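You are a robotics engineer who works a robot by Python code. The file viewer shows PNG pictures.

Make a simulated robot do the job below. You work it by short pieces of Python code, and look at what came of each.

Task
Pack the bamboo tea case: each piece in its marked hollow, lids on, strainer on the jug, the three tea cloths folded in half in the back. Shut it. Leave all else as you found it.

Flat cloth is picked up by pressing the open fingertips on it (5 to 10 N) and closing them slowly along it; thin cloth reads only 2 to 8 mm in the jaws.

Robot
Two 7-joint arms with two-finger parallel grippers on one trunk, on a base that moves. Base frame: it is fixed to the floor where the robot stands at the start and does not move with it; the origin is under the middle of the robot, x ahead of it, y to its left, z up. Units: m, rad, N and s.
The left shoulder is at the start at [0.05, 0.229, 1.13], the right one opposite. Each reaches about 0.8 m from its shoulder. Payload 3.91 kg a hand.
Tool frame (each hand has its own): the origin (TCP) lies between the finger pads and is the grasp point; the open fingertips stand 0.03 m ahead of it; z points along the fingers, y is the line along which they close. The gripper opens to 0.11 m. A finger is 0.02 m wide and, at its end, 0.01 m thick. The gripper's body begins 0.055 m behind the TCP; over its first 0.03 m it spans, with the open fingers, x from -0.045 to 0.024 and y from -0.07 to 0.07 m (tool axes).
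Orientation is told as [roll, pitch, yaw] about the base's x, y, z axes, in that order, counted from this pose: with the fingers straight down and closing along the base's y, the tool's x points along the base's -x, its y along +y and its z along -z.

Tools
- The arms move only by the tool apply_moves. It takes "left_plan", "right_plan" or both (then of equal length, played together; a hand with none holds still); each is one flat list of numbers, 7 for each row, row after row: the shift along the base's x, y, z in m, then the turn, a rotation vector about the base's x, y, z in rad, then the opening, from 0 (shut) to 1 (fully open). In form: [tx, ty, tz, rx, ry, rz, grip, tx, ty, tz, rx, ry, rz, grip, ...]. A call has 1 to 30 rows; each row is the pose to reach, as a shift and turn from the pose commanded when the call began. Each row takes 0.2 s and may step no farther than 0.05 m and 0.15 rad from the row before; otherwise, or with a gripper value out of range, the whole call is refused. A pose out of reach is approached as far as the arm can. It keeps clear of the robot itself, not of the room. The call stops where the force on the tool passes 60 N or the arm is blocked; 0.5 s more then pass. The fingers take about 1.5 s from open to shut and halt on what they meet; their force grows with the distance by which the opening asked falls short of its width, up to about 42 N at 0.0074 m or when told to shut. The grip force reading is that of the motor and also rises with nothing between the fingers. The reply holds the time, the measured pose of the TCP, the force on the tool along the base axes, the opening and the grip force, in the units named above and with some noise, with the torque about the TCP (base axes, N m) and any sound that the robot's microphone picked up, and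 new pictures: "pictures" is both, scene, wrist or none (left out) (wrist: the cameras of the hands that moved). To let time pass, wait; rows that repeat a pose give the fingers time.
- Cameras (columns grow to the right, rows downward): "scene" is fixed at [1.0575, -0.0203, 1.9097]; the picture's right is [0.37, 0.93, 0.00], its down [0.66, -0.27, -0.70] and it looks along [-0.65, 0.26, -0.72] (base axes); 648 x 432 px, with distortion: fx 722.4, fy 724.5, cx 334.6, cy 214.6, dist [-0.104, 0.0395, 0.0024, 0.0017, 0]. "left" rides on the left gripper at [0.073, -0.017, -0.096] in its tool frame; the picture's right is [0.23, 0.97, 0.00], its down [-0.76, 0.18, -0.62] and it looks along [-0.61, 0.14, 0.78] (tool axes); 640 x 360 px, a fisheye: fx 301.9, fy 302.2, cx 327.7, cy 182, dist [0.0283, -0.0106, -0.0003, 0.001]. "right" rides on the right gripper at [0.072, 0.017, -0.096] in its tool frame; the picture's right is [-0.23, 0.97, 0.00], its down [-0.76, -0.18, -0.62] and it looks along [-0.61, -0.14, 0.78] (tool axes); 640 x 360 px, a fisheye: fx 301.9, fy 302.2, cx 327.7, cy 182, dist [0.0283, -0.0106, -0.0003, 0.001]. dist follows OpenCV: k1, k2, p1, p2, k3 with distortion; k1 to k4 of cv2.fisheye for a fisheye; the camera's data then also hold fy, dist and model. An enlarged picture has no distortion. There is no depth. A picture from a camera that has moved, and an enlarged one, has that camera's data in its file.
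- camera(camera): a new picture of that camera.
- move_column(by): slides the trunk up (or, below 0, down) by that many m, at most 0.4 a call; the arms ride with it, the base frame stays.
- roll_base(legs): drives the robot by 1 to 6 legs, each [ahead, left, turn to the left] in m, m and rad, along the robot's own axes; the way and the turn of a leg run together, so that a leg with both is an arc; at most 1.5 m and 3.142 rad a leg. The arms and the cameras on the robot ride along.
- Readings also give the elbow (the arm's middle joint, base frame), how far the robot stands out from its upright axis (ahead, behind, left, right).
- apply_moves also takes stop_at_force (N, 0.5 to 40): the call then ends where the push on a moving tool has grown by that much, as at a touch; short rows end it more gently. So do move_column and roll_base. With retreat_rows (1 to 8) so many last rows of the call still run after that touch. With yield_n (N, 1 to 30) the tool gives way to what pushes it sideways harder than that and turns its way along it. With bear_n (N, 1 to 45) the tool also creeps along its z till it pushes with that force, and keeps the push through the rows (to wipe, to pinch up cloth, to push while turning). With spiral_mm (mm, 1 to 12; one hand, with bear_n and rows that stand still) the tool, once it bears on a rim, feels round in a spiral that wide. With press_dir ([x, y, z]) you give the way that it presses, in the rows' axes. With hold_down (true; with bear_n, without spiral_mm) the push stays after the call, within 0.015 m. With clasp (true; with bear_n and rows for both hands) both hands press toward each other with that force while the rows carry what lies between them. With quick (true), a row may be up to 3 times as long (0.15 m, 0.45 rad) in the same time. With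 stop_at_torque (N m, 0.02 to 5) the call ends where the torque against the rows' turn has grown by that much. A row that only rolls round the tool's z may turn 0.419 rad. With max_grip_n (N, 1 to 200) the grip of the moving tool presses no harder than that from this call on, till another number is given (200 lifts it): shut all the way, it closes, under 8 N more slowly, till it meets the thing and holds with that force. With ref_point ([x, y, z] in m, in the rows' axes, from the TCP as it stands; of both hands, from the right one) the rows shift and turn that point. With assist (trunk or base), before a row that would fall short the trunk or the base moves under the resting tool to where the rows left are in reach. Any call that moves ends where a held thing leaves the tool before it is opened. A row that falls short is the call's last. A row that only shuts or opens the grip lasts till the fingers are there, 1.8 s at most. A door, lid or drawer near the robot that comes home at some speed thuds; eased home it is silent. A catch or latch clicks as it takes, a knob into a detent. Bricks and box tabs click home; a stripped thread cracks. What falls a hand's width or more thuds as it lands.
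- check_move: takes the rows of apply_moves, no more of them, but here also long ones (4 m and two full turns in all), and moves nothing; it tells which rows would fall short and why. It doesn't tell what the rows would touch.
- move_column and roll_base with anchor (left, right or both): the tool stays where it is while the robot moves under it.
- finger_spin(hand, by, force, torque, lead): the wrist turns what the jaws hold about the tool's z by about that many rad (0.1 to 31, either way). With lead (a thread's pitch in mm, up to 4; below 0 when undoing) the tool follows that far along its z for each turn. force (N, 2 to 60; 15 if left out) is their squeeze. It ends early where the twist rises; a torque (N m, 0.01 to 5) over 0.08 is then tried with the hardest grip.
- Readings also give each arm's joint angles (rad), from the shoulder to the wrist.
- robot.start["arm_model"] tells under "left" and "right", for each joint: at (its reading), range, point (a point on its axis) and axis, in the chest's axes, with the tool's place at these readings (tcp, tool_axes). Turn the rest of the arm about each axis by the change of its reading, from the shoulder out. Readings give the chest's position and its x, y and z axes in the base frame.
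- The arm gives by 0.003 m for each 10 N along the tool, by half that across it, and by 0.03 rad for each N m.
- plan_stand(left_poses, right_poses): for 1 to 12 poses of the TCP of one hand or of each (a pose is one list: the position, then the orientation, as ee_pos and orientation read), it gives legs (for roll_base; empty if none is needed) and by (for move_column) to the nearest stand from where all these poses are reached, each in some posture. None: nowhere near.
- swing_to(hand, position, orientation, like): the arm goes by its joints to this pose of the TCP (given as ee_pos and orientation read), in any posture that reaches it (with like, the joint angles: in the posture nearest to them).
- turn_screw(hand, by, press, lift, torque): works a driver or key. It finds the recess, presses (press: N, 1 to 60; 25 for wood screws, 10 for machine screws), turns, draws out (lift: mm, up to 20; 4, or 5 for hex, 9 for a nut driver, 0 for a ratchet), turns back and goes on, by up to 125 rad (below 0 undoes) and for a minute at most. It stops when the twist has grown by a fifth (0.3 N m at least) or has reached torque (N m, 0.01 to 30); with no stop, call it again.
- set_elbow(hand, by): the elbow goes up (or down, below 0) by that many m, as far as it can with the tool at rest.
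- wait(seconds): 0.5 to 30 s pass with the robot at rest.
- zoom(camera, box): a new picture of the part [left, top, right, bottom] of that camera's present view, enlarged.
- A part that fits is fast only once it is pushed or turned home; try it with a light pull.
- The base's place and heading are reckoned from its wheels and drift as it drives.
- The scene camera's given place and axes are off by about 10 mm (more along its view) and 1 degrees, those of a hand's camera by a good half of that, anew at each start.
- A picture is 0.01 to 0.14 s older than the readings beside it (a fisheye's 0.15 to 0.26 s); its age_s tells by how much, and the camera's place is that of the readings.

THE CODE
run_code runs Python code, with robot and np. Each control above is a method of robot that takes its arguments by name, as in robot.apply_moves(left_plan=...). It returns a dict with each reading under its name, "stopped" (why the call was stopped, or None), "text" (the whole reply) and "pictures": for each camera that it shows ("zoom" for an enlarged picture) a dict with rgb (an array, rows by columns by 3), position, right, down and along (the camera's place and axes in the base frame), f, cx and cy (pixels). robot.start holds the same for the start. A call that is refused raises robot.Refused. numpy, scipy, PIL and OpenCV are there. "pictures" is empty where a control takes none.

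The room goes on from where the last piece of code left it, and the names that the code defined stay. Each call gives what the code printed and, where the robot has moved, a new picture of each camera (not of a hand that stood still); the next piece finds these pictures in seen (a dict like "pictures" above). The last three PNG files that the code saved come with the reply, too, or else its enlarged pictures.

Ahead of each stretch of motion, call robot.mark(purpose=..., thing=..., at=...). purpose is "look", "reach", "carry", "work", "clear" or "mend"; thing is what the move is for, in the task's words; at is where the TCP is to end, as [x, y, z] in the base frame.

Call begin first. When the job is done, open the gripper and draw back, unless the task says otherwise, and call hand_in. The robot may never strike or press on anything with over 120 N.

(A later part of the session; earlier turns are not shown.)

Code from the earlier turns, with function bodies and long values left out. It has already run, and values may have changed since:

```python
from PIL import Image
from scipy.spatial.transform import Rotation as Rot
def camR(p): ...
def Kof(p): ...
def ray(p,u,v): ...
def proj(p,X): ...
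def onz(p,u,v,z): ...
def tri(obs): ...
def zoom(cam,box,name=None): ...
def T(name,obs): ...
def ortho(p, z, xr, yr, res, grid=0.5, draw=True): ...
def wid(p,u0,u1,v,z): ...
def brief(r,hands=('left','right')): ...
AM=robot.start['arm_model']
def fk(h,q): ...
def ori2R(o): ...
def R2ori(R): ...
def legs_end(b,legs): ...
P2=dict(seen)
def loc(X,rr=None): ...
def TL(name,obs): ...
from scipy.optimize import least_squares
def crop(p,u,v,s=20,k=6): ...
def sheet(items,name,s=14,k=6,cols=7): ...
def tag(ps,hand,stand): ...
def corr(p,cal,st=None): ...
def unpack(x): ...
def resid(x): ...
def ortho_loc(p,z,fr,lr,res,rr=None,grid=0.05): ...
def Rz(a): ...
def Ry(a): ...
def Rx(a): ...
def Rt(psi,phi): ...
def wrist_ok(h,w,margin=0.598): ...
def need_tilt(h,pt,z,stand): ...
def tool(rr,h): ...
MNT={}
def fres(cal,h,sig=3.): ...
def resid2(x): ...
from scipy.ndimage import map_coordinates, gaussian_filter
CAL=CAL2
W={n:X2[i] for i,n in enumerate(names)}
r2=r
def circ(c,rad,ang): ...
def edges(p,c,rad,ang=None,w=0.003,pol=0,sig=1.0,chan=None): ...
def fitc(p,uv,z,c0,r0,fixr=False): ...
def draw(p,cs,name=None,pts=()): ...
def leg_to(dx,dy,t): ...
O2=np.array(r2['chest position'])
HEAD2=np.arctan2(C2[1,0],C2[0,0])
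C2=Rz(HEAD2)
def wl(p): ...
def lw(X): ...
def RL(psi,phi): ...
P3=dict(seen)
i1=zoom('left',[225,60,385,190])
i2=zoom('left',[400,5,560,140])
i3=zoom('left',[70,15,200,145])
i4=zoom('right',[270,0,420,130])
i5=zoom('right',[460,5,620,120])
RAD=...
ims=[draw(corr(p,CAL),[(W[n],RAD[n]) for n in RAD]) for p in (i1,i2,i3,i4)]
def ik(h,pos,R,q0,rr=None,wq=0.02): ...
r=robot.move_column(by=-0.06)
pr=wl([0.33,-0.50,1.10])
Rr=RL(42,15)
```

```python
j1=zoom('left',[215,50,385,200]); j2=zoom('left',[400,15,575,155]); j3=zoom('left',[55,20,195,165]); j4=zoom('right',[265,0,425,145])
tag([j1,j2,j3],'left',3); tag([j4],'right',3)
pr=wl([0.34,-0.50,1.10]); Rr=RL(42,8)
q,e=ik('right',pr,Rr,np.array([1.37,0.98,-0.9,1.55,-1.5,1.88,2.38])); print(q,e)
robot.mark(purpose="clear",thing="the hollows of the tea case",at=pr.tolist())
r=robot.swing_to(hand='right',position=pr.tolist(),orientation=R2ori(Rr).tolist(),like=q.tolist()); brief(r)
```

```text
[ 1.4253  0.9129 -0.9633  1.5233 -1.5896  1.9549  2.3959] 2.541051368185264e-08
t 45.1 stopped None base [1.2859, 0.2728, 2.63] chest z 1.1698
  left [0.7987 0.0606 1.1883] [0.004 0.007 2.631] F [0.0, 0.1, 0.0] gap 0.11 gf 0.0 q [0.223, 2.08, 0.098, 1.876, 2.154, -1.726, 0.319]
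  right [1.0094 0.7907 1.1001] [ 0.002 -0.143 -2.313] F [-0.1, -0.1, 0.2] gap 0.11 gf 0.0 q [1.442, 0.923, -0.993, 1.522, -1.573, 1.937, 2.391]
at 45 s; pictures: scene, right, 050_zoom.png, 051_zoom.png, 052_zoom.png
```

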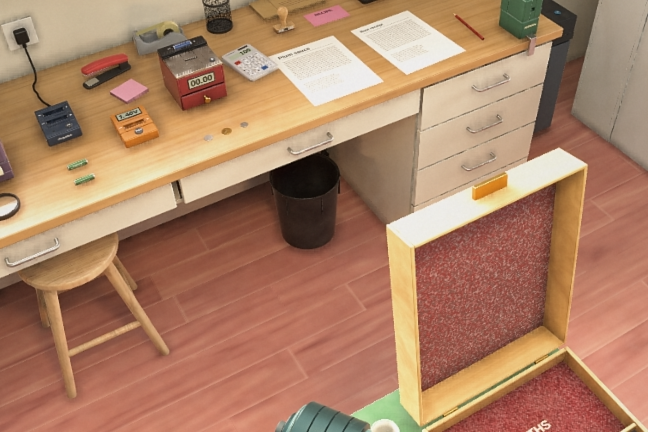

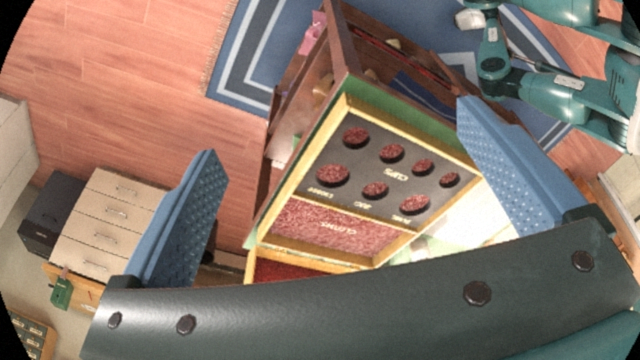

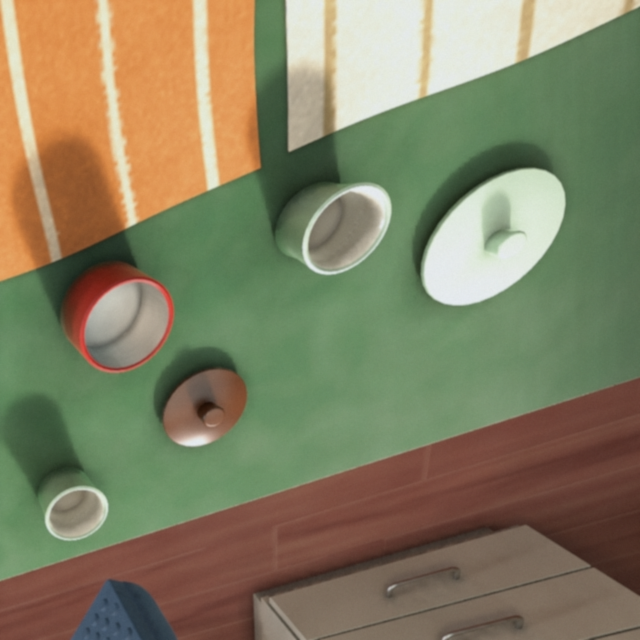

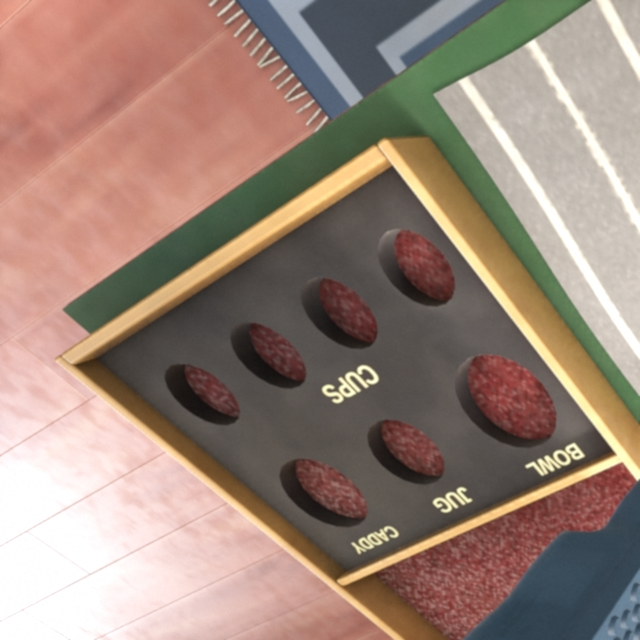

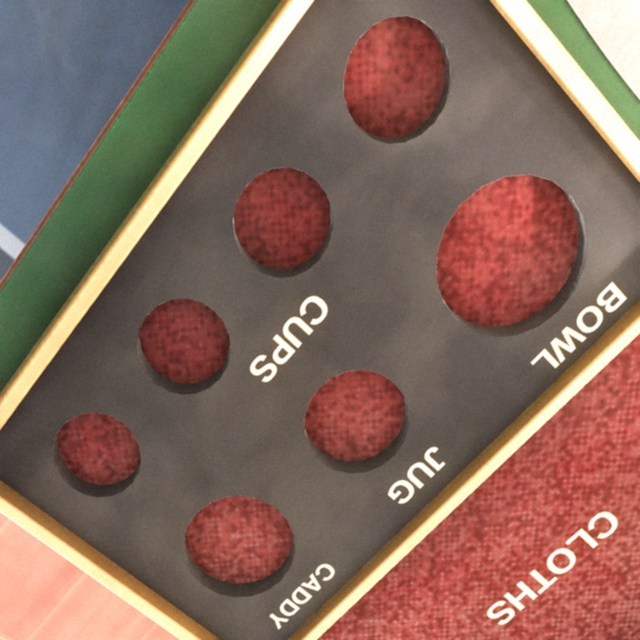

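```python
import os
def campose(h,rr=None):
    t,R=tool(rr or r,h); q=dict(P2[h]); q['position']=t+R@MNT[h][0]; Rc=R@MNT[h][1]; q['right'],q['down'],q['along']=Rc.T; q['hand']=h
    return q
def look(h,X,size,name=None,minpx=30):
    """enlarged picture round point X (size: half width in m); returns the calibrated picture"""
    q=corr(campose(h),CAL); u,v=proj(q,X); s_=max(minpx,size/np.linalg.norm(X-q['position'])*302)
    s_=min(s_,179); u=np.clip(u,s_,640-s_); v=np.clip(v,s_,360-s_)
    p=zoom(h,[int(u-s_),int(v-s_),int(u+s_),int(v+s_)],name); p['hand']=h; p['stand']=9
    o=corr(p,CAL); o['raw']=p; o['tool']=tool(r,h); return o
STYLE=dict(hole=dict(pol=1,chan=[0,.5,.5]),rim=dict(pol=-1,chan=[.5,0,.5]),red=dict(pol=1,chan=[-.5,.5,0]))
def fit(p,c,rad,style,ws=(0.005,0.0015),ang=None,fixr=False,sig=1.0):
    z=c[2]
    for w in ws:
        uv=edges(p,c,rad,ang=ang,w=w,sig=sig,**STYLE[style]); c,rad,inl,nn=fitc(p,uv,z,c,rad,fixr)
    return c,rad,inl,nn
HOL=['h1','h2','h3','h4','hcaddy','hjug','hbowl']
k1=look('right',wl([0.55,-0.25,0.793]),0.15)
for p,nm in ((k1,'right side'),(corr(j4,CAL),'right top'),(corr(j3,CAL),'left')):
    print(nm); cs=[]
    for n in HOL:
        c_,rad,inl,nn=fit(p,W[n],RAD[n],'hole',ws=(0.008,0.003,0.0015)); print(' ',n,lw(c_),round(2*rad,4),len(inl),nn); cs.append((c_,rad))
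    if p is k1: draw(p,cs,'a.png')
for p,ns in ((j1,['E','jug','bowl','strainer','C']),(j2,['A','D','caddy'])):
    for n in ns:
        c_,rad,inl,nn=fit(corr(p,CAL),W[n],RAD[n],'red' if n=='caddy' else 'rim'); print(' ',n,lw(c_),round(2*rad,4),len(inl),nn); W[n]=c_
def rows_to(h,pos,R,g=1.0):
    t,Rc=tool(r,h); return list(pos-t)+list(Rot.from_matrix(R@Rc.T).as_rotvec())+[g]
def chk(h,poses):
    o=robot.check_move(**{h+'_plan':[float(x) for pos,R in poses for x in rows_to(h,pos,R)]}); return o['text']
print(chk('left',[(W['C']+[0,0,.09],RL(0,15)),(W['C']+[0,0,.015],RL(0,15)),(W['C']+[0,0,.09],RL(0,15)),(W['h1']+[0,0,.09],RL(-65,15)),(W['h1']+[0,0,.04],RL(-65,15))]))
```

```text
right side
  h1 [ 0.5008 -0.3501  0.7933] 0.0453 83 88
  h2 [ 0.4992 -0.278   0.7932] 0.0452 77 90
  h3 [ 0.4975 -0.206   0.7931] 0.0451 69 88
  h4 [ 0.4962 -0.1344  0.7929] 0.0448 72 85
  hcaddy [ 0.591  -0.3414  0.7933] 0.0612 74 89
  hjug [ 0.5885 -0.2494  0.7933] 0.053 66 79
  hbowl [ 0.5863 -0.148   0.7928] 0.0682 59 82
right top
  h1 [ 0.502  -0.3513  0.7933] 0.0458 81 88
  h2 [ 0.5005 -0.2779  0.7932] 0.0458 75 84
  h3 [ 0.4991 -0.2045  0.7931] 0.0459 69 81
  h4 [ 0.4977 -0.1312  0.7929] 0.0457 78 90
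  hcaddy [ 0.5935 -0.3412  0.7933] 0.062 79 84
  hjug [ 0.5916 -0.2475  0.7933] 0.0538 71 84
  hbowl [ 0.5897 -0.1436  0.7928] 0.0699 62 88
left
  h1 [ 0.5015 -0.352   0.7933] 0.0455 72 90
  h2 [ 0.5002 -0.2788  0.7932] 0.0452 68 90
  h3 [ 0.4987 -0.2058  0.7931] 0.0452 61 78
  h4 [ 0.4973 -0.1326  0.7929] 0.0455 65 80
  hcaddy [ 0.5929 -0.3427  0.7933] 0.0614 57 86
  hjug [ 0.5908 -0.2486  0.7933] 0.0536 70 86
  hbowl [ 0.589  -0.1453  0.7928] 0.0698 62 82
  E [ 0.8589 -0.0175  0.8108] 0.0493 85 90
  jug [ 0.7231 -0.0058  0.8271] 0.0576 82 89
  bowl [0.8159 0.1847 0.8206] 0.0778 89 90
  strainer [0.8304 0.0736 0.7947] 0.0637 90 90
  C [0.7096 0.2268 0.8109] 0.0491 90 90
  A [0.8569 0.3095 0.811 ] 0.0493 81 90
  D [0.7175 0.4936 0.8113] 0.0489 73 85
  caddy [0.722  0.36   0.8211] 0.0591 76 84
every row is in reach
at 45 s; pictures: scene, a.png
```

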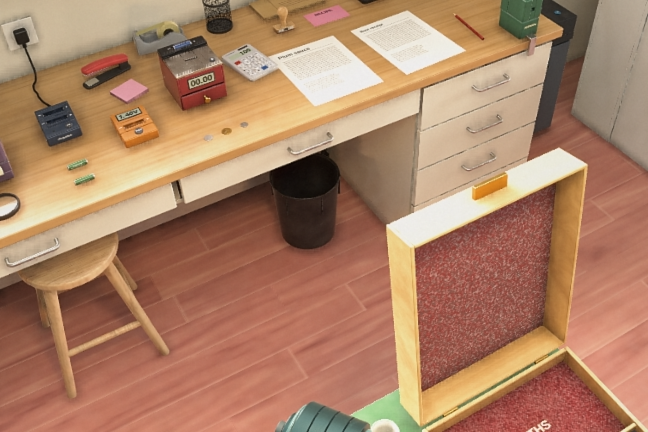

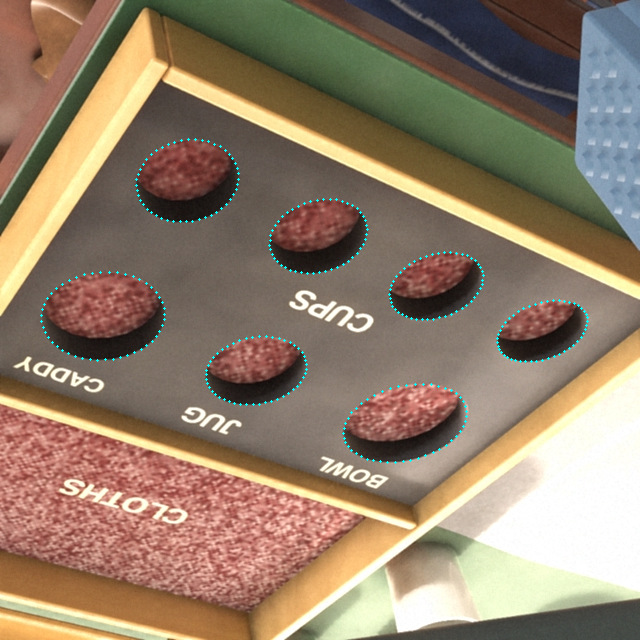

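```python
from scipy.spatial.transform import Slerp
for n in HOL:
    W[n],RAD[n],_,_=fit(corr(j3,CAL),W[n],RAD[n],'hole')
CMD={h:list(tool(r,h))+[1.0] for h in('left','right')}   # commanded pose as I track it
def dense(p0,R0_,g0,wps,blend=0.04,N=60):
    """wps: (pos,R,grip) waypoints; corners are rounded"""
    P_=[np.asarray(p0,float)]+[np.asarray(w[0],float) for w in wps]; Rs=[R0_]+[w[1] for w in wps]; G=[g0]+[w[2] for w in wps]
    sl=Slerp(np.arange(len(P_)),Rot.from_matrix(np.array(Rs))); n=len(P_)-1
    s_=np.linspace(0,n,n*N+1); pos=np.stack([np.interp(s_,np.arange(n+1),[p[k] for p in P_]) for k in range(3)],1)
    for i in range(1,n):
        la,lb=np.linalg.norm(P_[i]-P_[i-1]),np.linalg.norm(P_[i+1]-P_[i])
        if min(la,lb)<1e-4 or blend<=0: continue
        fa_,fb_=min(0.5,blend/la),min(0.5,blend/lb); A_=P_[i]+(P_[i-1]-P_[i])*fa_; B_=P_[i]+(P_[i+1]-P_[i])*fb_
        m=(s_>=i-fa_)&(s_<=i+fb_); t=np.where(s_[m]<i,(s_[m]-(i-fa_))/fa_*.5,.5+(s_[m]-i)/fb_*.5)[:,None]
        pos[m]=(1-t)**2*A_+2*t*(1-t)*P_[i]+t**2*B_
    return pos,sl(s_),np.interp(s_,np.arange(n+1),G)
def plan(h,wps,step=0.045,rstep=0.13,blend=0.04,n=None,ease=True):
    p0,Rc,g0=CMD[h]; pos,Rs,G=dense(p0,Rc,g0,wps,blend)
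    dc=np.maximum(np.linalg.norm(np.diff(pos,axis=0),axis=1)/step,(Rs[1:]*Rs[:-1].inv()).magnitude()/rstep)+1e-6
    cum=np.r_[0,np.cumsum(dc)]; tot=cum[-1]
    if n is None: n=max(1,int(np.ceil(tot+(1.0 if ease and tot>1 else 0))))
    w=np.ones(n)
    if ease and n>2: w[0]=w[-1]=0.5
    cs=np.cumsum(w)/w.sum()*tot; idx=np.interp(cs,cum,np.arange(len(cum))); rows=[]
    sl=Slerp(np.arange(len(cum)),Rs)
    for i_ in idx:
        p=np.array([np.interp(i_,np.arange(len(cum)),pos[:,k]) for k in range(3)])
        rows.append(np.r_[p-p0,(sl(min(i_,len(cum)-1))*Rot.from_matrix(Rc).inv()).as_rotvec(),np.interp(i_,np.arange(len(cum)),G)])
    return np.array(rows)
def run(plans,show=True,**kw):
    global r
    r=robot.apply_moves(**{h+'_plan':[float(x) for x in np.ravel(v)] for h,v in plans.items()},**kw)
    for h,v in plans.items():
        v=np.array(v); t,R=tool(r,h)
        pc=CMD[h][0]+v[-1,:3]; Rc=Rot.from_rotvec(v[-1,3:6]).as_matrix()@CMD[h][1]
        if r['stopped'] or 'bear_n' in kw or 'yield_n' in kw or np.linalg.norm(pc-t)>0.004: pc,Rc=t,R
        CMD[h]=[pc,Rc,float(v[-1,6])]
    if show: say(list(plans))
    return r
def say(hs=('left',)):
    extra=[l for l in r['text'].split('\n') if not l.startswith(('time_s','left_','right_','trunk','robot x','stands out','chest'))]
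    print('t',r['time_s'],extra)
    for h in hs:
        t,R=tool(r,h); print(' ',h,'loc',lw(t),'err',t-CMD[h][0],'F',r[h+'_contact_force'],'T',r[h+'_ft_torque'],'gap',r[h+'_finger_gap'],'gf',r[h+'_grip_force'],'q',r[h+'_joint angles'])
def go(h,wps,step=0.045,rstep=0.13,blend=0.04,n=None,ease=True,**kw): return run({h:plan(h,wps,step,rstep,blend,n,ease)},**kw)
UP=np.array([0,0,1.])
def gpose(top,R,dl): return top-(0.03-dl)*R[:,2]
Rg=RL(-30,15); pg=gpose(W['C'],Rg,0.015)
robot.mark(purpose="reach",thing="first cup",at=pg.tolist())
go('left',[(pg+0.05*UP,Rg,0.68)])
m1=look('left',W['C'],0.05)
c_,rad,inl,nn=fit(m1,W['C'],RAD['C'],'rim',sig=1.5); print(lw(c_),2*rad,len(inl),nn); draw(m1,[(c_,rad)],'a.png')
```

```text
t 47.5 ["left joints allow a turn about the tool's z of: [3.316, -2.443]", 'stops so far: 1']
  left loc [0.7064 0.2287 0.8753] err [-0.0002  0.     -0.0001] F [0.0, 0.1, 0.1] T [-0.01, -0.01, 0.0] gap 0.0743 gf 0.0 q [0.269, 1.646, -0.695, 1.857, 1.412, -0.901, 0.407]
[0.7095 0.2242 0.8109] 0.050700264010492734 84 85
at 47 s; pictures: scene, left, a.png
```

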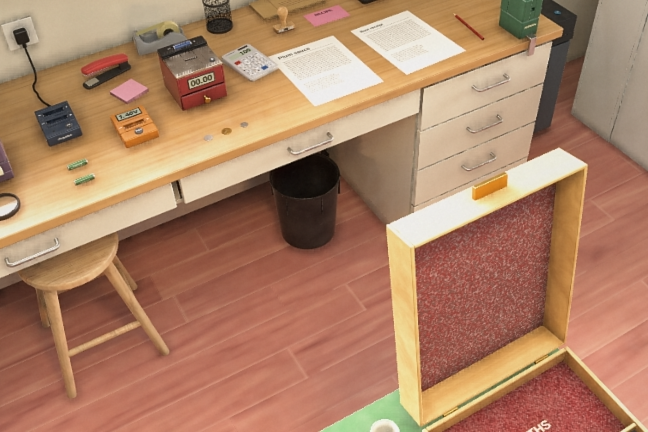

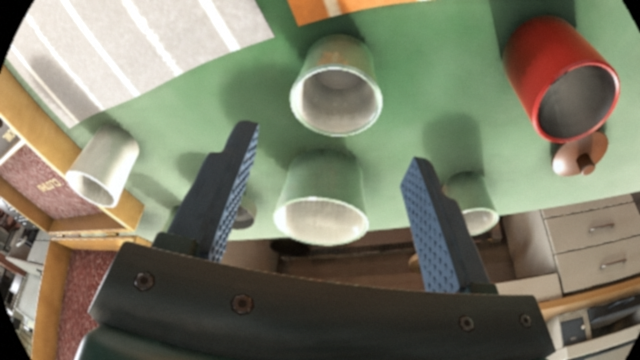

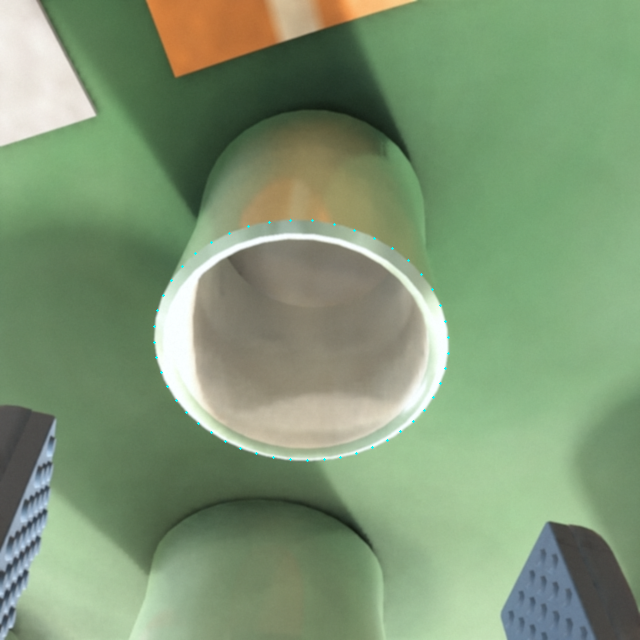

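```python
j1c,j2c=corr(j1,CAL),corr(j2,CAL)
def two(n,pa,pb,style):
    out=[]
    for p in(pa,pb):
        c_,rad,inl,nn=fit(p,W[n],RAD[n],style,ws=(0.008,0.003,0.0015),sig=1.3); out.append((p,c_,rad,len(inl)))
    X_,res=tri([(p,*proj(p,c_)) for p,c_,_,_ in out])
    print(n,lw(X_),res,[ (round(2*rad*(p['position'][2]-X_[2])/(p['position'][2]-c_[2]),4),k) for p,c_,rad,k in out]); return X_
two('C',j1c,m1,'rim')
m2=look('left',W['bowl'],0.06); two('bowl',j1c,m2,'rim')
m3=look('left',W['jug'],0.05); two('jug',j1c,m3,'rim')
m4=look('left',W['caddy'],0.05); two('caddy',j2c,m4,'red')
print(lw(tri([(m1,96,116),(corr(i1,CAL),453,41)])[0]),lw(tri([(m1,175,77),(corr(i1,CAL),484,20)])[0]))
Image.fromarray(np.hstack([m2['rgb'],m3['rgb'],m4['rgb']])).save('a.png')
t,R=tool(r,'left')
fa2=look('left',t+R@[0,-.037,.03],0.015); fb2=look('left',t+R@[0,.037,.03],0.015)
Image.fromarray(np.hstack([draw(p,[],pts=[proj(p,t+R@[x,y,.03]) for x in np.linspace(-.01,.01,11)]) for p,y in((fa2,-.03715),(fb2,.03715))])).save('b.png')
```

```text
C [0.7078 0.2259 0.8142] [0.0011 0.0011] [(np.float64(0.0488), 90), (np.float64(0.0494), 86)]
bowl [0.8116 0.184  0.8266] [0.0015 0.0015] [(np.float64(0.0767), 89), (np.float64(0.0775), 71)]
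jug [ 0.7175 -0.0018  0.8355] [0.0023 0.0023] [(np.float64(0.0566), 84), (np.float64(0.0562), 58)]
caddy [0.7201 0.3588 0.8254] [0.0002 0.0002] [(np.float64(0.0589), 72), (np.float64(0.0593), 56)]
[0.6786 0.1935 0.7739] [0.6752 0.2104 0.7754]
at 47 s; pictures: a.png, b.png
```

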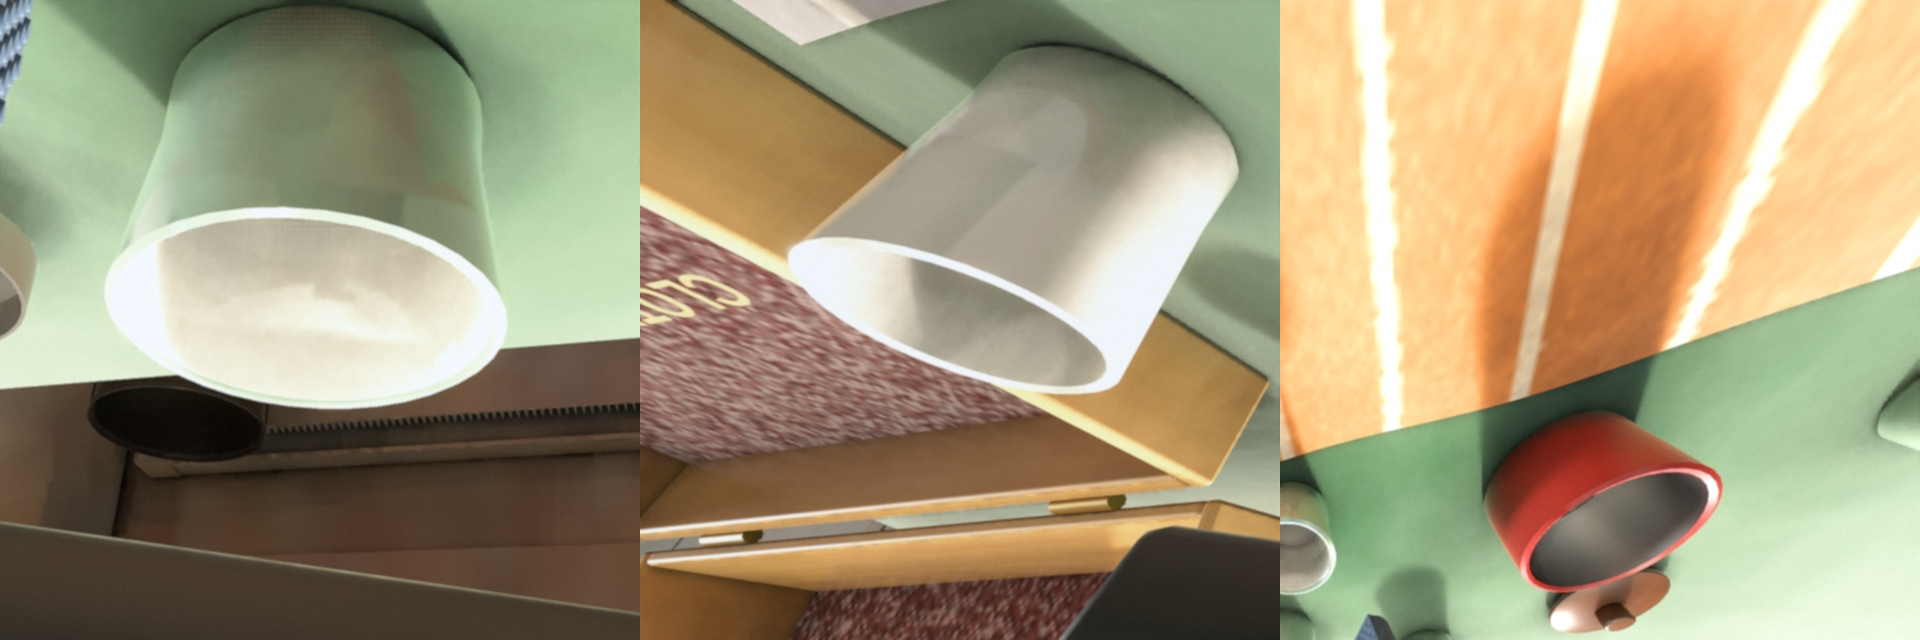

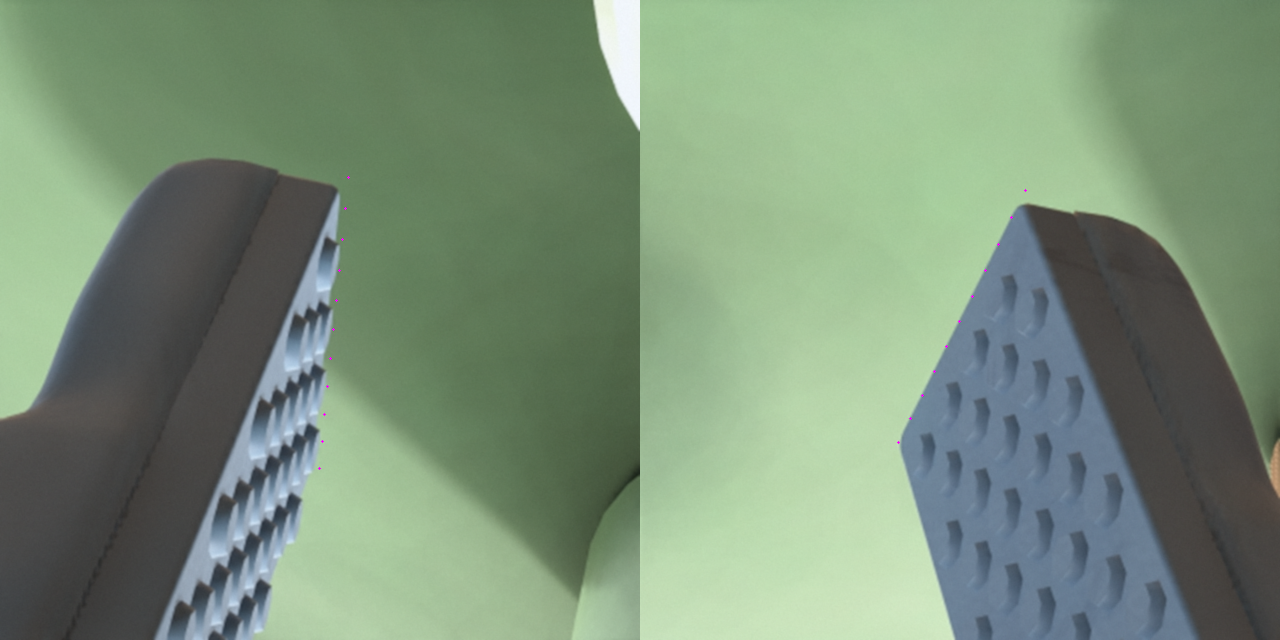

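```python
ZT=0.774
for n in W: W[n]=W[n]+[0,0,0.004]
for n in HOL: W[n],RAD[n],_,_=fit(corr(j3,CAL),W[n],RAD[n],'hole')
for p,ns in ((j1c,['E','jug','bowl','strainer']),(j2c,['A','D','caddy'])):
    for n in ns: W[n],RAD[n],_,_=fit(p,W[n]+([0,0,.002] if n=='jug' else 0),RAD[n],'red' if n=='caddy' else 'rim')
W['C'],RAD['C'],_,_=fit(m1,W['C'],RAD['C'],'rim',sig=1.5); print(lw(W['C']),RAD['C']*2)
for (u,v) in ((312,110),(240,137),(390,138)): print('base r',np.linalg.norm((onz(m1,u,v,ZT)-W['C'])[:2]))
print({n:(lw(W[n]).round(4),round(2*RAD[n],4)) for n in RAD})
pg=gpose(W['C'],Rg,0.015)
robot.mark(purpose="reach",thing="first cup",at=pg.tolist())
go('left',[(pg+[0,0,0.03],Rg,0.64),(pg,Rg,0.60)],step=0.025)
go('left',[(pg,Rg,0.0)],max_grip_n=15)
def held(h,c0,rad,style,name=None,size=0.045,zfree=True):
    """pose of a held round thing's rim: level circle of known radius; returns centre (base frame) and in tool axes"""
    p=look(h,c0,size); c_,rr_,inl,nn=fit(p,c0,rad,style,ws=(0.004,0.0015),sig=1.5)
    cc=p['position']+(c_-p['position'])*(rad/rr_) if zfree else c_
    t,R=p['tool']; print('held rim',lw(cc),'tool',(cc-t)@R,'dia seen',round(2*rr_,4),len(inl),nn)
    if name: draw(p,[(c_,rr_)],name,inl)
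    return cc,(cc-t)@R,p
cc,ct,p=held('left',W['C'],RAD['C'],'rim','a.png')
```

```text
[0.7065 0.2253 0.8149] 0.049159118619154
base r 0.020861766764739987
base r 0.020641704424267153
base r 0.02128771222663053
{'h1': (array([ 0.5018, -0.3472,  0.7973]), np.float64(0.0451)), 'h2': (array([ 0.5006, -0.2746,  0.7972]), np.float64(0.0448)), 'h3': (array([ 0.4989, -0.2019,  0.7971]), np.float64(0.0453)), 'h4': (array([ 0.4977, -0.1296,  0.7969]), np.float64(0.045)), 'hcaddy': (array([ 0.5925, -0.3379,  0.7973]), np.float64(0.0609)), 'hjug': (array([ 0.5905, -0.2446,  0.7973]), np.float64(0.0531)), 'hbowl': (array([ 0.5886, -0.1422,  0.7968]), np.float64(0.0694)), 'A': (array([0.8542, 0.3089, 0.815 ]), np.float64(0.0489)), 'C': (array([0.7065, 0.2253, 0.8149]), np.float64(0.0492)), 'D': (array([0.716 , 0.4914, 0.8153]), np.float64(0.0485)), 'E': (array([ 0.8562, -0.0154,  0.8148]), np.float64(0.0488)), 'jug': (array([ 0.7207, -0.0026,  0.8331]), np.float64(0.0569)), 'bowl': (array([0.8135, 0.1851, 0.8246]), np.float64(0.0771)), 'strainer': (array([0.828 , 0.0749, 0.7987]), np.float64(0.0632)), 'caddy': (array([0.7204, 0.3589, 0.8251]), np.float64(0.0586))}
t 48.4 ["left joints allow a turn about the tool's z of: [3.316, -2.443]", 'stops so far: 1']
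  left loc [0.7031 0.2273 0.8294] err [-0.     -0.0001  0.    ] F [0.1, 0.1, 0.2] T [-0.02, 0.01, 0.0] gap 0.0664 gf 0.1 q [0.229, 1.553, -0.73, 1.806, 1.307, -0.85, 0.435]
t 50.5 ["left joints allow a turn about the tool's z of: [3.316, -2.443]", 'stops so far: 1']
  left loc [0.7029 0.2273 0.8294] err [ 0.0002 -0.0001  0.    ] F [0.1, 0.2, 0.3] T [-0.03, 0.01, -0.01] gap 0.0463 gf 12.5 q [0.229, 1.553, -0.731, 1.806, 1.306, -0.85, 0.435]
held rim [0.7122 0.2237 0.8122] tool [-0.0052  0.0016  0.0192] dia seen 0.0476 85 90
at 51 s; pictures: scene, left, a.png
```

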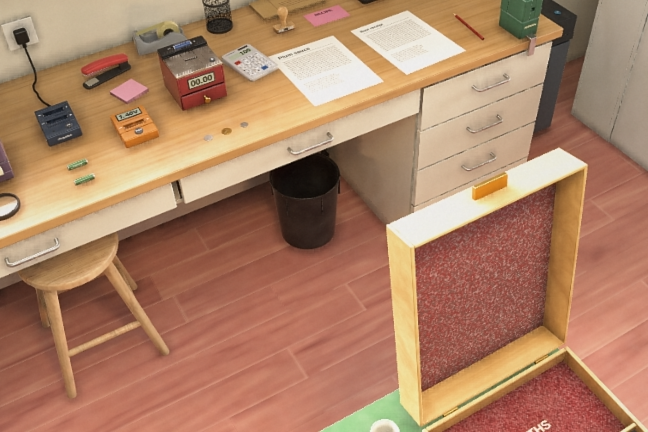

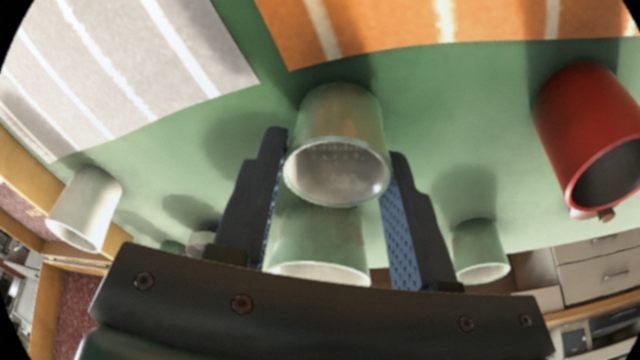

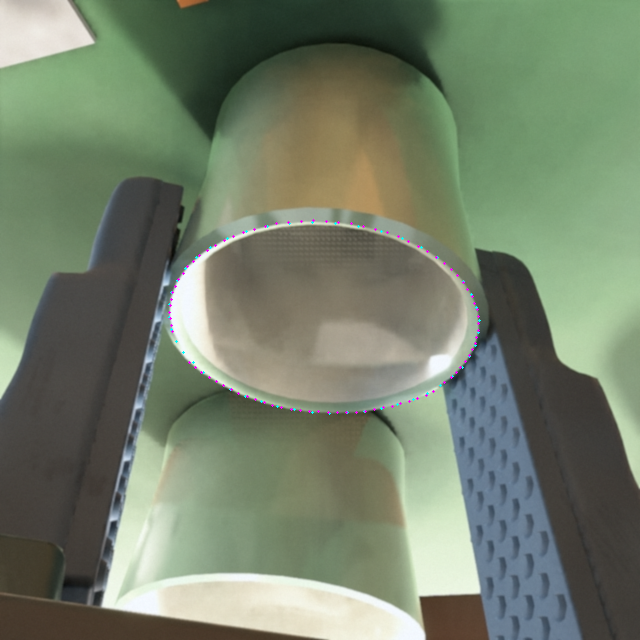

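```python
ZF=0.797
HT=dict(A=.041,C=.041,D=.041,E=.041,jug=.059,bowl=.0506,caddy=.051)
RB=dict(A=.021,C=.021,D=.021,E=.021,jug=.025,bowl=.033,caddy=.0293)
def carry(n,hn,psi,phi,dl,zc=0.865,hover=0.008,via=None,off=np.zeros(3)):
    p0,Rc,g=CMD['left']; Rp=RL(psi,phi)
    top=W[hn]+off+[0,0,hover+HT[n]]; ph=gpose(top,Rp,dl)
    zt=gpose(np.array([0,0,zc+HT[n]]),Rp,dl)[2]
    a_=np.r_[p0[:2],zt]; b_=np.r_[ph[:2],zt]
    robot.mark(purpose="carry",thing=NAME[n],at=(ph-[0,0,0.026]).tolist())
    wps=[(a_,Rc,0.)]+([(np.r_[wl(via)[:2],zt],Slerp([0,1],Rot.from_matrix(np.array([Rc,Rp])))(0.5).as_matrix(),0.)] if via is not None else [])+[(b_,Rp,0.),(ph,Rp,0.)]
    go('left',wps,blend=0.035)
    return top
NAME=dict(A='cup',C='cup',D='cup',E='cup',jug='jug',bowl='bowl',caddy='caddy',strainer='strainer',bknob='caddy lid',wknob='bowl lid')
top=carry('C','h1',-60,15,0.015,zc=0.85)
def views(n,hn,top,size=0.05):
    bot=top-[0,0,HT[n]]
    pl=look('left',W[hn]+[0,0,.015],size); pr_=look('right',W[hn]+[0,0,.015],size)
    Image.fromarray(np.hstack([draw(p,[(W[hn],RAD[hn]),(bot,RB[n])]) for p in(pl,pr_)])).save('a.png'); return pl,pr_,bot
pl,pr_,bot=views('C','h1',top)
```

```text
t 54.3 ["left joints allow a turn about the tool's z of: [3.665, -2.618]", 'stops so far: 1']
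  left loc [ 0.4999 -0.3437  0.8612] err [-0.0001 -0.0002  0.0004] F [0.2, -0.1, -0.3] T [0.01, 0.02, -0.01] gap 0.0463 gf 11.7 q [1.023, -0.148, -1.087, 1.023, 0.679, -1.473, 0.543]
at 54 s; pictures: scene, left, a.png
```

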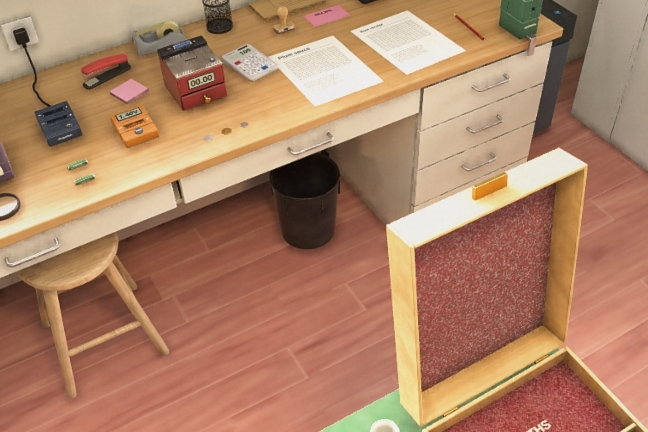

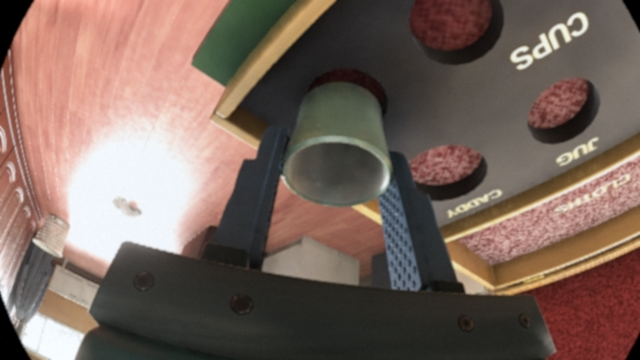

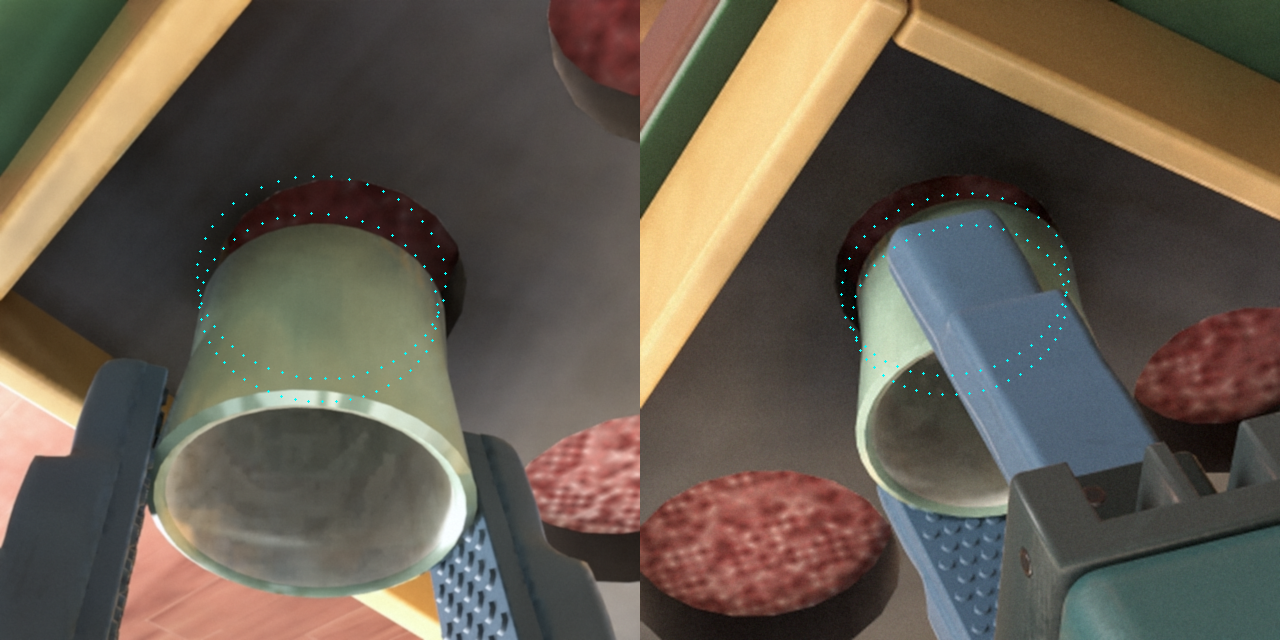

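```python
STYLE.update(holenear=dict(pol=-1,chan=[1,-1,0]),foot=dict(pol=-1,chan=[0,.7,.3]),footred=dict(pol=-1,chan=[1,0,0]))
def arc(p,c,half=75,n=60):
    d=p['position']-c; a0=np.arctan2(d[1],d[0]); return a0+np.radians(np.linspace(-half,half,n))
def fitfix(p,c,rad,style,ang,ws=(0.007,0.003,0.0012),sig=1.5):
    z=c[2]; c=np.array(c,float); rng=np.random.default_rng(1)
    for w in ws:
        uv=edges(p,c,rad,ang=ang,w=w,sig=sig,**STYLE[style]); Q=np.array([onz(p,u,v,z)[:2] for u,v in uv])
        gx,gy=np.meshgrid(np.arange(-w,w,0.0002),np.arange(-w,w,0.0002)); G=np.c_[gx.ravel(),gy.ravel()]+c[:2]
        e=np.abs(np.linalg.norm(Q[None]-G[:,None],axis=2)-rad); x=G[np.argmin(np.minimum(e,0.0006).sum(1))]
        m=np.abs(np.linalg.norm(Q-x,axis=1)-rad)<0.0005
        x=least_squares(lambda x:(np.linalg.norm(Q[m]-x,axis=1)-rad)*1000,x).x; c=np.r_[x,z]
    return c,uv[m],len(uv)
def offset(n,hn,pl,pr_,bot,foot='foot',halves=(80,80)):
    A_=[];b_=[];ims=[]
    for p,half in zip((pl,pr_),halves):
        ch,ih,nh=fitfix(p,W[hn],RAD[hn],'holenear',arc(p,W[hn],70)); cb,ib,nb=fitfix(p,bot,RB[n],foot,arc(p,bot,half))
        d=(ch-p['position'])[:2]; d/=np.linalg.norm(d); nn_=np.array([-d[1],d[0]])
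        print('hole',lw(ch),len(ih),nh,'foot',lw(cb),len(ib),nb,'along %.4f across %.4f'%((ch-cb)[:2]@d,(ch-cb)[:2]@nn_))
        A_.append(nn_); b_.append((ch-cb)[:2]@nn_); ims.append(draw(p,[(ch,RAD[hn]),(cb,RB[n])],pts=np.vstack([ih,ib])))
    Image.fromarray(np.hstack(ims)).save('a.png')
    dxy=np.r_[np.linalg.solve(np.array(A_),b_),0]; print('shift (local)',dxy@C2); return dxy
dxy=offset('C','h1',pl,pr_,bot)
pn=look('left',(W['h2']+W['hjug'])/2,0.09)
for n in('h2','hjug'):
    c_,rad,inl,nn=fit(pn,W[n],RAD[n],'hole',ws=(0.007,0.003,0.0015),sig=1.5); print(n,lw(c_),lw(c_)-lw(W[n]),2*rad,len(inl),nn)
```

```text
hole [ 0.5047 -0.3453  0.7973] 55 58 foot [ 0.5034 -0.348   0.8053] 52 60 along -0.0010 across 0.0028
hole [ 0.4987 -0.3505  0.7973] 57 60 foot [ 0.4963 -0.3496  0.8053] 49 52 along 0.0012 across -0.0023
shift (local) [0.0036 0.0001 0.    ]
h2 [ 0.5043 -0.2733  0.7972] [0.0037 0.0013 0.    ] 0.04492382036896787 79 84
hjug [ 0.5961 -0.2443  0.7973] [0.0057 0.0003 0.    ] 0.05347868439440453 51 77
at 54 s; pictures: a.png
```

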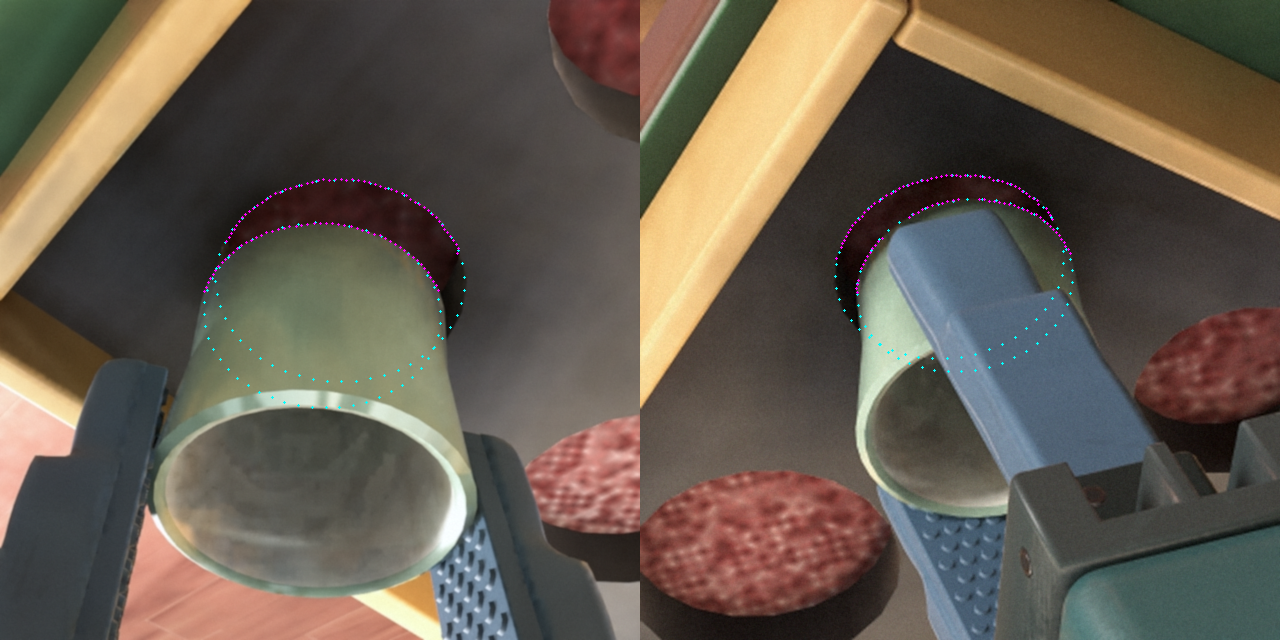

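```python
for n in('h1','hcaddy'):
    c_,rad,_,_=fit(k1,W[n],RAD[n],'hole',ws=(0.008,0.003,0.0015)); im=gaussian_filter(k1['rgb'].astype(float)@[1,-1,0],1.5); ang=arc(k1,c_,40)+np.pi; ds=np.arange(0.008,0.028,0.0005); val=[]
    for d_ in ds:
        uv=proj(k1,circ(c_-[0,0,d_],rad,ang)); val.append(map_coordinates(im,[uv[:,1],uv[:,0]],order=1).mean())
    print(n,'depth',ds[np.argmax(np.gradient(val))])
def lower(dxy,fast,slow,F=3.0,g=0.,h='left'):
    rows=[np.r_[dxy+[0,0,-0.002],0,0,0,g],np.r_[dxy+[0,0,-0.005],0,0,0,g]]
    for z in list(np.linspace(0.005,fast,max(1,int(np.ceil((fast-0.005)/0.004)))+1)[1:])+list(np.arange(fast+0.0015,fast+slow+1e-6,0.0015)): rows.append(np.r_[dxy+[0,0,-z],0,0,0,g])
    z0=CMD[h][0][2]; run({h:np.array(rows)},stop_at_force=F); print('went down',z0-tool(r,h)[0][2])
lower(dxy,0.024,0.009)
pl,pr_,_=views('C','h1',top)
```

```text
h1 depth 0.016000000000000007
hcaddy depth 0.016000000000000007
t 56.4 ["left joints allow a turn about the tool's z of: [3.665, -2.618]", 'stops so far: 1', "stopped in row 8 (left hand): the force on the tool changed by as much as was asked; the commanded pose now lies on the row's line, as far along as the tool got"]
  left loc [ 0.5035 -0.3435  0.841 ] err [0. 0. 0.] F [0.2, -0.1, 0.0] T [0.0, 0.0, -0.01] gap 0.0463 gf 11.8 q [1.016, -0.145, -1.121, 0.981, 0.693, -1.417, 0.536]
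went down 0.019787377620165136
at 56 s; pictures: scene, left, a.png
```

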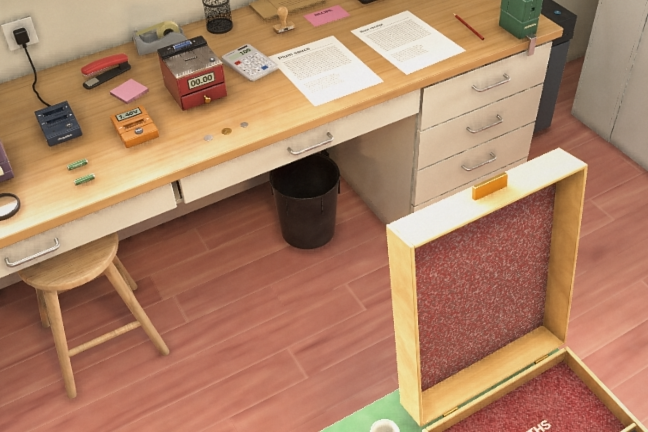

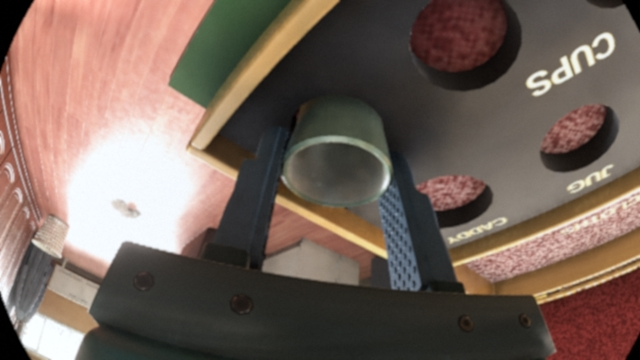

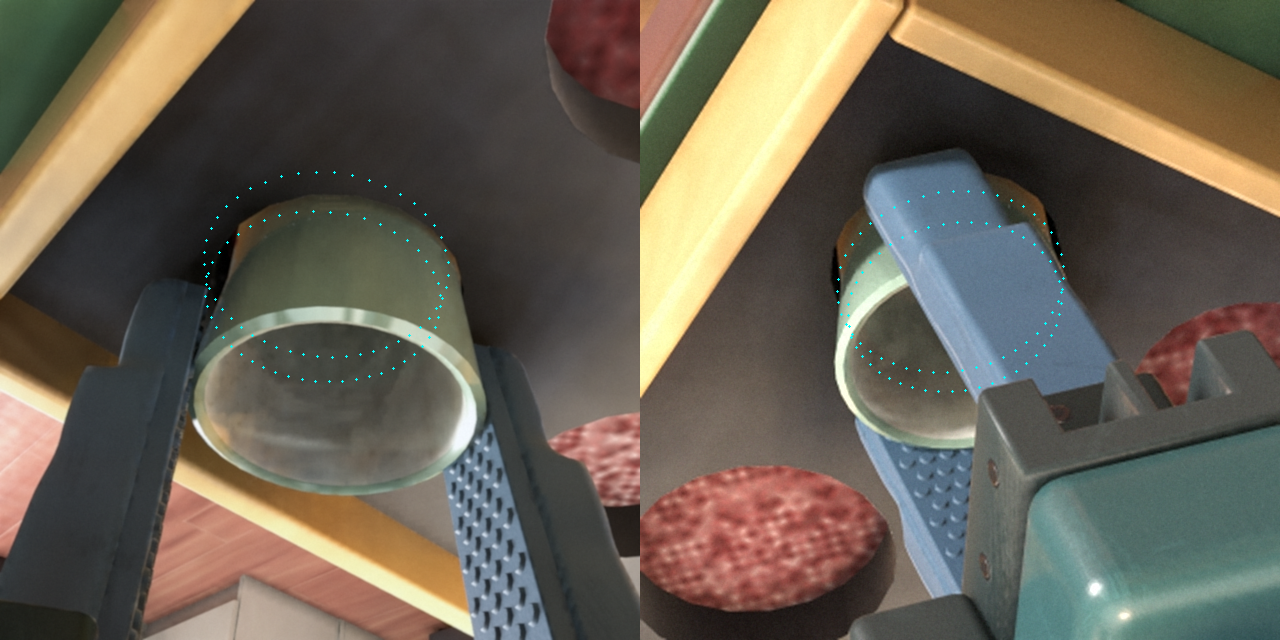

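```python
for p,hc in((pr_,wl([0.4987,-0.3505,0.7973])),):
    for z in(0.818,0.822,0.826,0.830):
        c0=np.r_[hc[:2],z]; ang=arc(p,c0,60)+np.pi+np.radians(-25 if p is pr_ else 0)
        c_,inl,nn=fitfix(p,c0,0.0245,'rim',ang); print(z,lw(c_)-lw(hc),len(inl),nn)
draw(pr_,[(c_,0.0245)],'a.png',inl)
pn2=look('left',(W['h2']+W['hjug'])/2,0.09)
for n in('h2','hjug'):
    o=[]
    for p in(pn,pn2,corr(j3,CAL)):
        c_,rad,inl,nn=fit(p,W[n],RAD[n],'hole',ws=(0.009,0.003,0.0015),sig=1.5); print(n,lw(c_),2*rad,len(inl),nn); o.append((p,*proj(p,c_)))
    print(lw(tri(o)[0]),tri(o)[1])
print(r['left_orientation'],R2ori(RL(-60,15)))
```

```text
0.818 [0.0039 0.0031 0.0207] 47 55
0.822 [0.0011 0.0009 0.0247] 47 55
0.826 [-0.0018 -0.0013  0.0287] 48 54
0.83 [-0.0047 -0.0035  0.0327] 45 55
h2 [ 0.5043 -0.2733  0.7972] 0.04491624645302653 81 84
h2 [ 0.5066 -0.2741  0.7972] 0.04729613632077647 69 81
h2 [ 0.5008 -0.2747  0.7972] 0.044885779635859414 61 90
[ 0.5024 -0.273   0.8006] [0.0002 0.0018 0.0019]
hjug [ 0.5968 -0.2446  0.7973] 0.05241733928202272 54 79
hjug [ 0.6033 -0.2439  0.7973] 0.05493285199028439 39 66
hjug [ 0.5904 -0.2445  0.7973] 0.05325049563600665 66 87
[ 0.5919 -0.2444  0.8014] [0.001  0.003  0.0033]
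[-0.003, -0.263, 2.191] [ 0.     -0.2618  2.1894]
at 56 s; pictures: a.png
```

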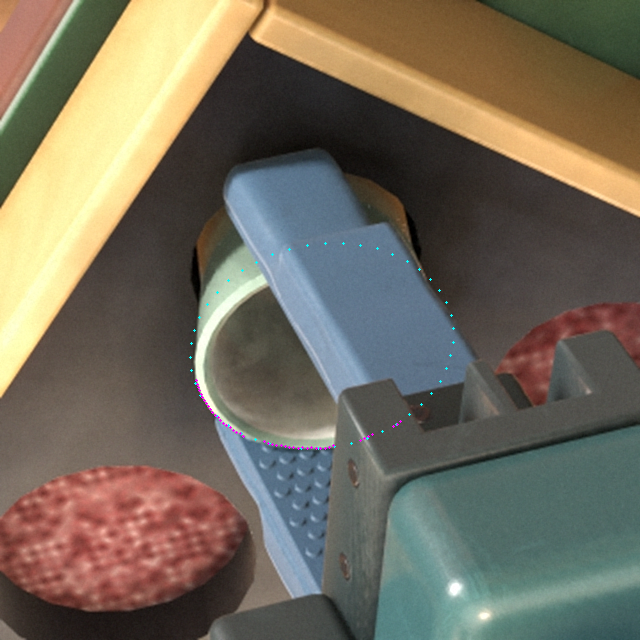

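```python
# hollows in the left arm's own reckoning (foam 3 mm higher than first thought)
WR={}
for n in HOL: WR[n]=fit(k1,W[n],RAD[n],'hole',ws=(0.008,0.003,0.0015))[0]   # as the parked right camera sees them
ZF=0.8005
for n in HOL: W[n]=np.r_[(W[n]+C2@[0.003,0.001,0])[:2],ZF]
def release(gap,up=0.045,thing='',h='left'):
    p0,Rc,_=CMD[h]; g=gap/0.11
    robot.mark(purpose="clear",thing=thing,at=(p0+up*UP).tolist())
    run({h:np.array([[0,0,0,0,0,0,g],[0,0,0.004,0,0,0,g],[0,0,0.4*up,0,0,0,g],[0,0,up,0,0,0,g]])})
def reach(n,psi,phi,dl,gap,zc=0.90,pre=0.05,style='rim',size=0.05,via=None):
    R=RL(psi,phi); pg=gpose(W[n],R,dl); p0,Rc,g0=CMD['left']; g=gap/0.11
    robot.mark(purpose="reach",thing=NAME[n],at=pg.tolist())
    zz=max(zc,pg[2]+pre); mid=(p0+pg)/2 if via is None else wl(via); mid[2]=max(zz,p0[2])+0.01
    go('left',[(mid,Slerp([0,1],Rot.from_matrix(np.array([Rc,R])))(0.5).as_matrix(),(g+g0)/2),(pg+pre*UP,R,g)],blend=0.3)
    p=look('left',W[n],size)
    if style:
        c_,rad,inl,nn=fit(p,W[n],RAD[n],style,sig=1.5); print(n,lw(c_),'moved',(c_-W[n])@C2,'dia',round(2*rad,4),round(2*RAD[n],4),len(inl),nn); draw(p,[(c_,rad)],'a.png',inl)
        return p,c_,rad
    Image.fromarray(p['rgb']).save('a.png'); return p
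release(0.060,thing='cup')
p,c_,rad=reach('caddy',-10,20,0.016,0.082,style='red')
```

```text
t 57.9 ["left joints allow a turn about the tool's z of: [3.665, -2.618]", 'stops so far: 1']
  left loc [ 0.5038 -0.3434  0.8864] err [-0.0003 -0.0002  0.0004] F [0.0, 0.1, 0.1] T [-0.01, -0.01, 0.0] gap 0.0603 gf 0.0 q [1.068, -0.134, -1.08, 1.059, 0.717, -1.522, 0.555]
t 62.0 ["left joints allow a turn about the tool's z of: [3.316, -3.316]", 'stops so far: 1']
  left loc [0.7155 0.3597 0.8888] err [ 0.0002 -0.      0.0006] F [0.4, -0.1, 0.3] T [0.02, 0.04, -0.01] gap 0.0819 gf 0.0 q [0.262, 1.953, -1.009, 1.782, 1.682, -0.492, 0.431]
caddy [0.7174 0.3611 0.8251] moved [-0.003   0.0022  0.    ] dia 0.059 0.0586 67 71
at 62 s; pictures: scene, left, a.png
```

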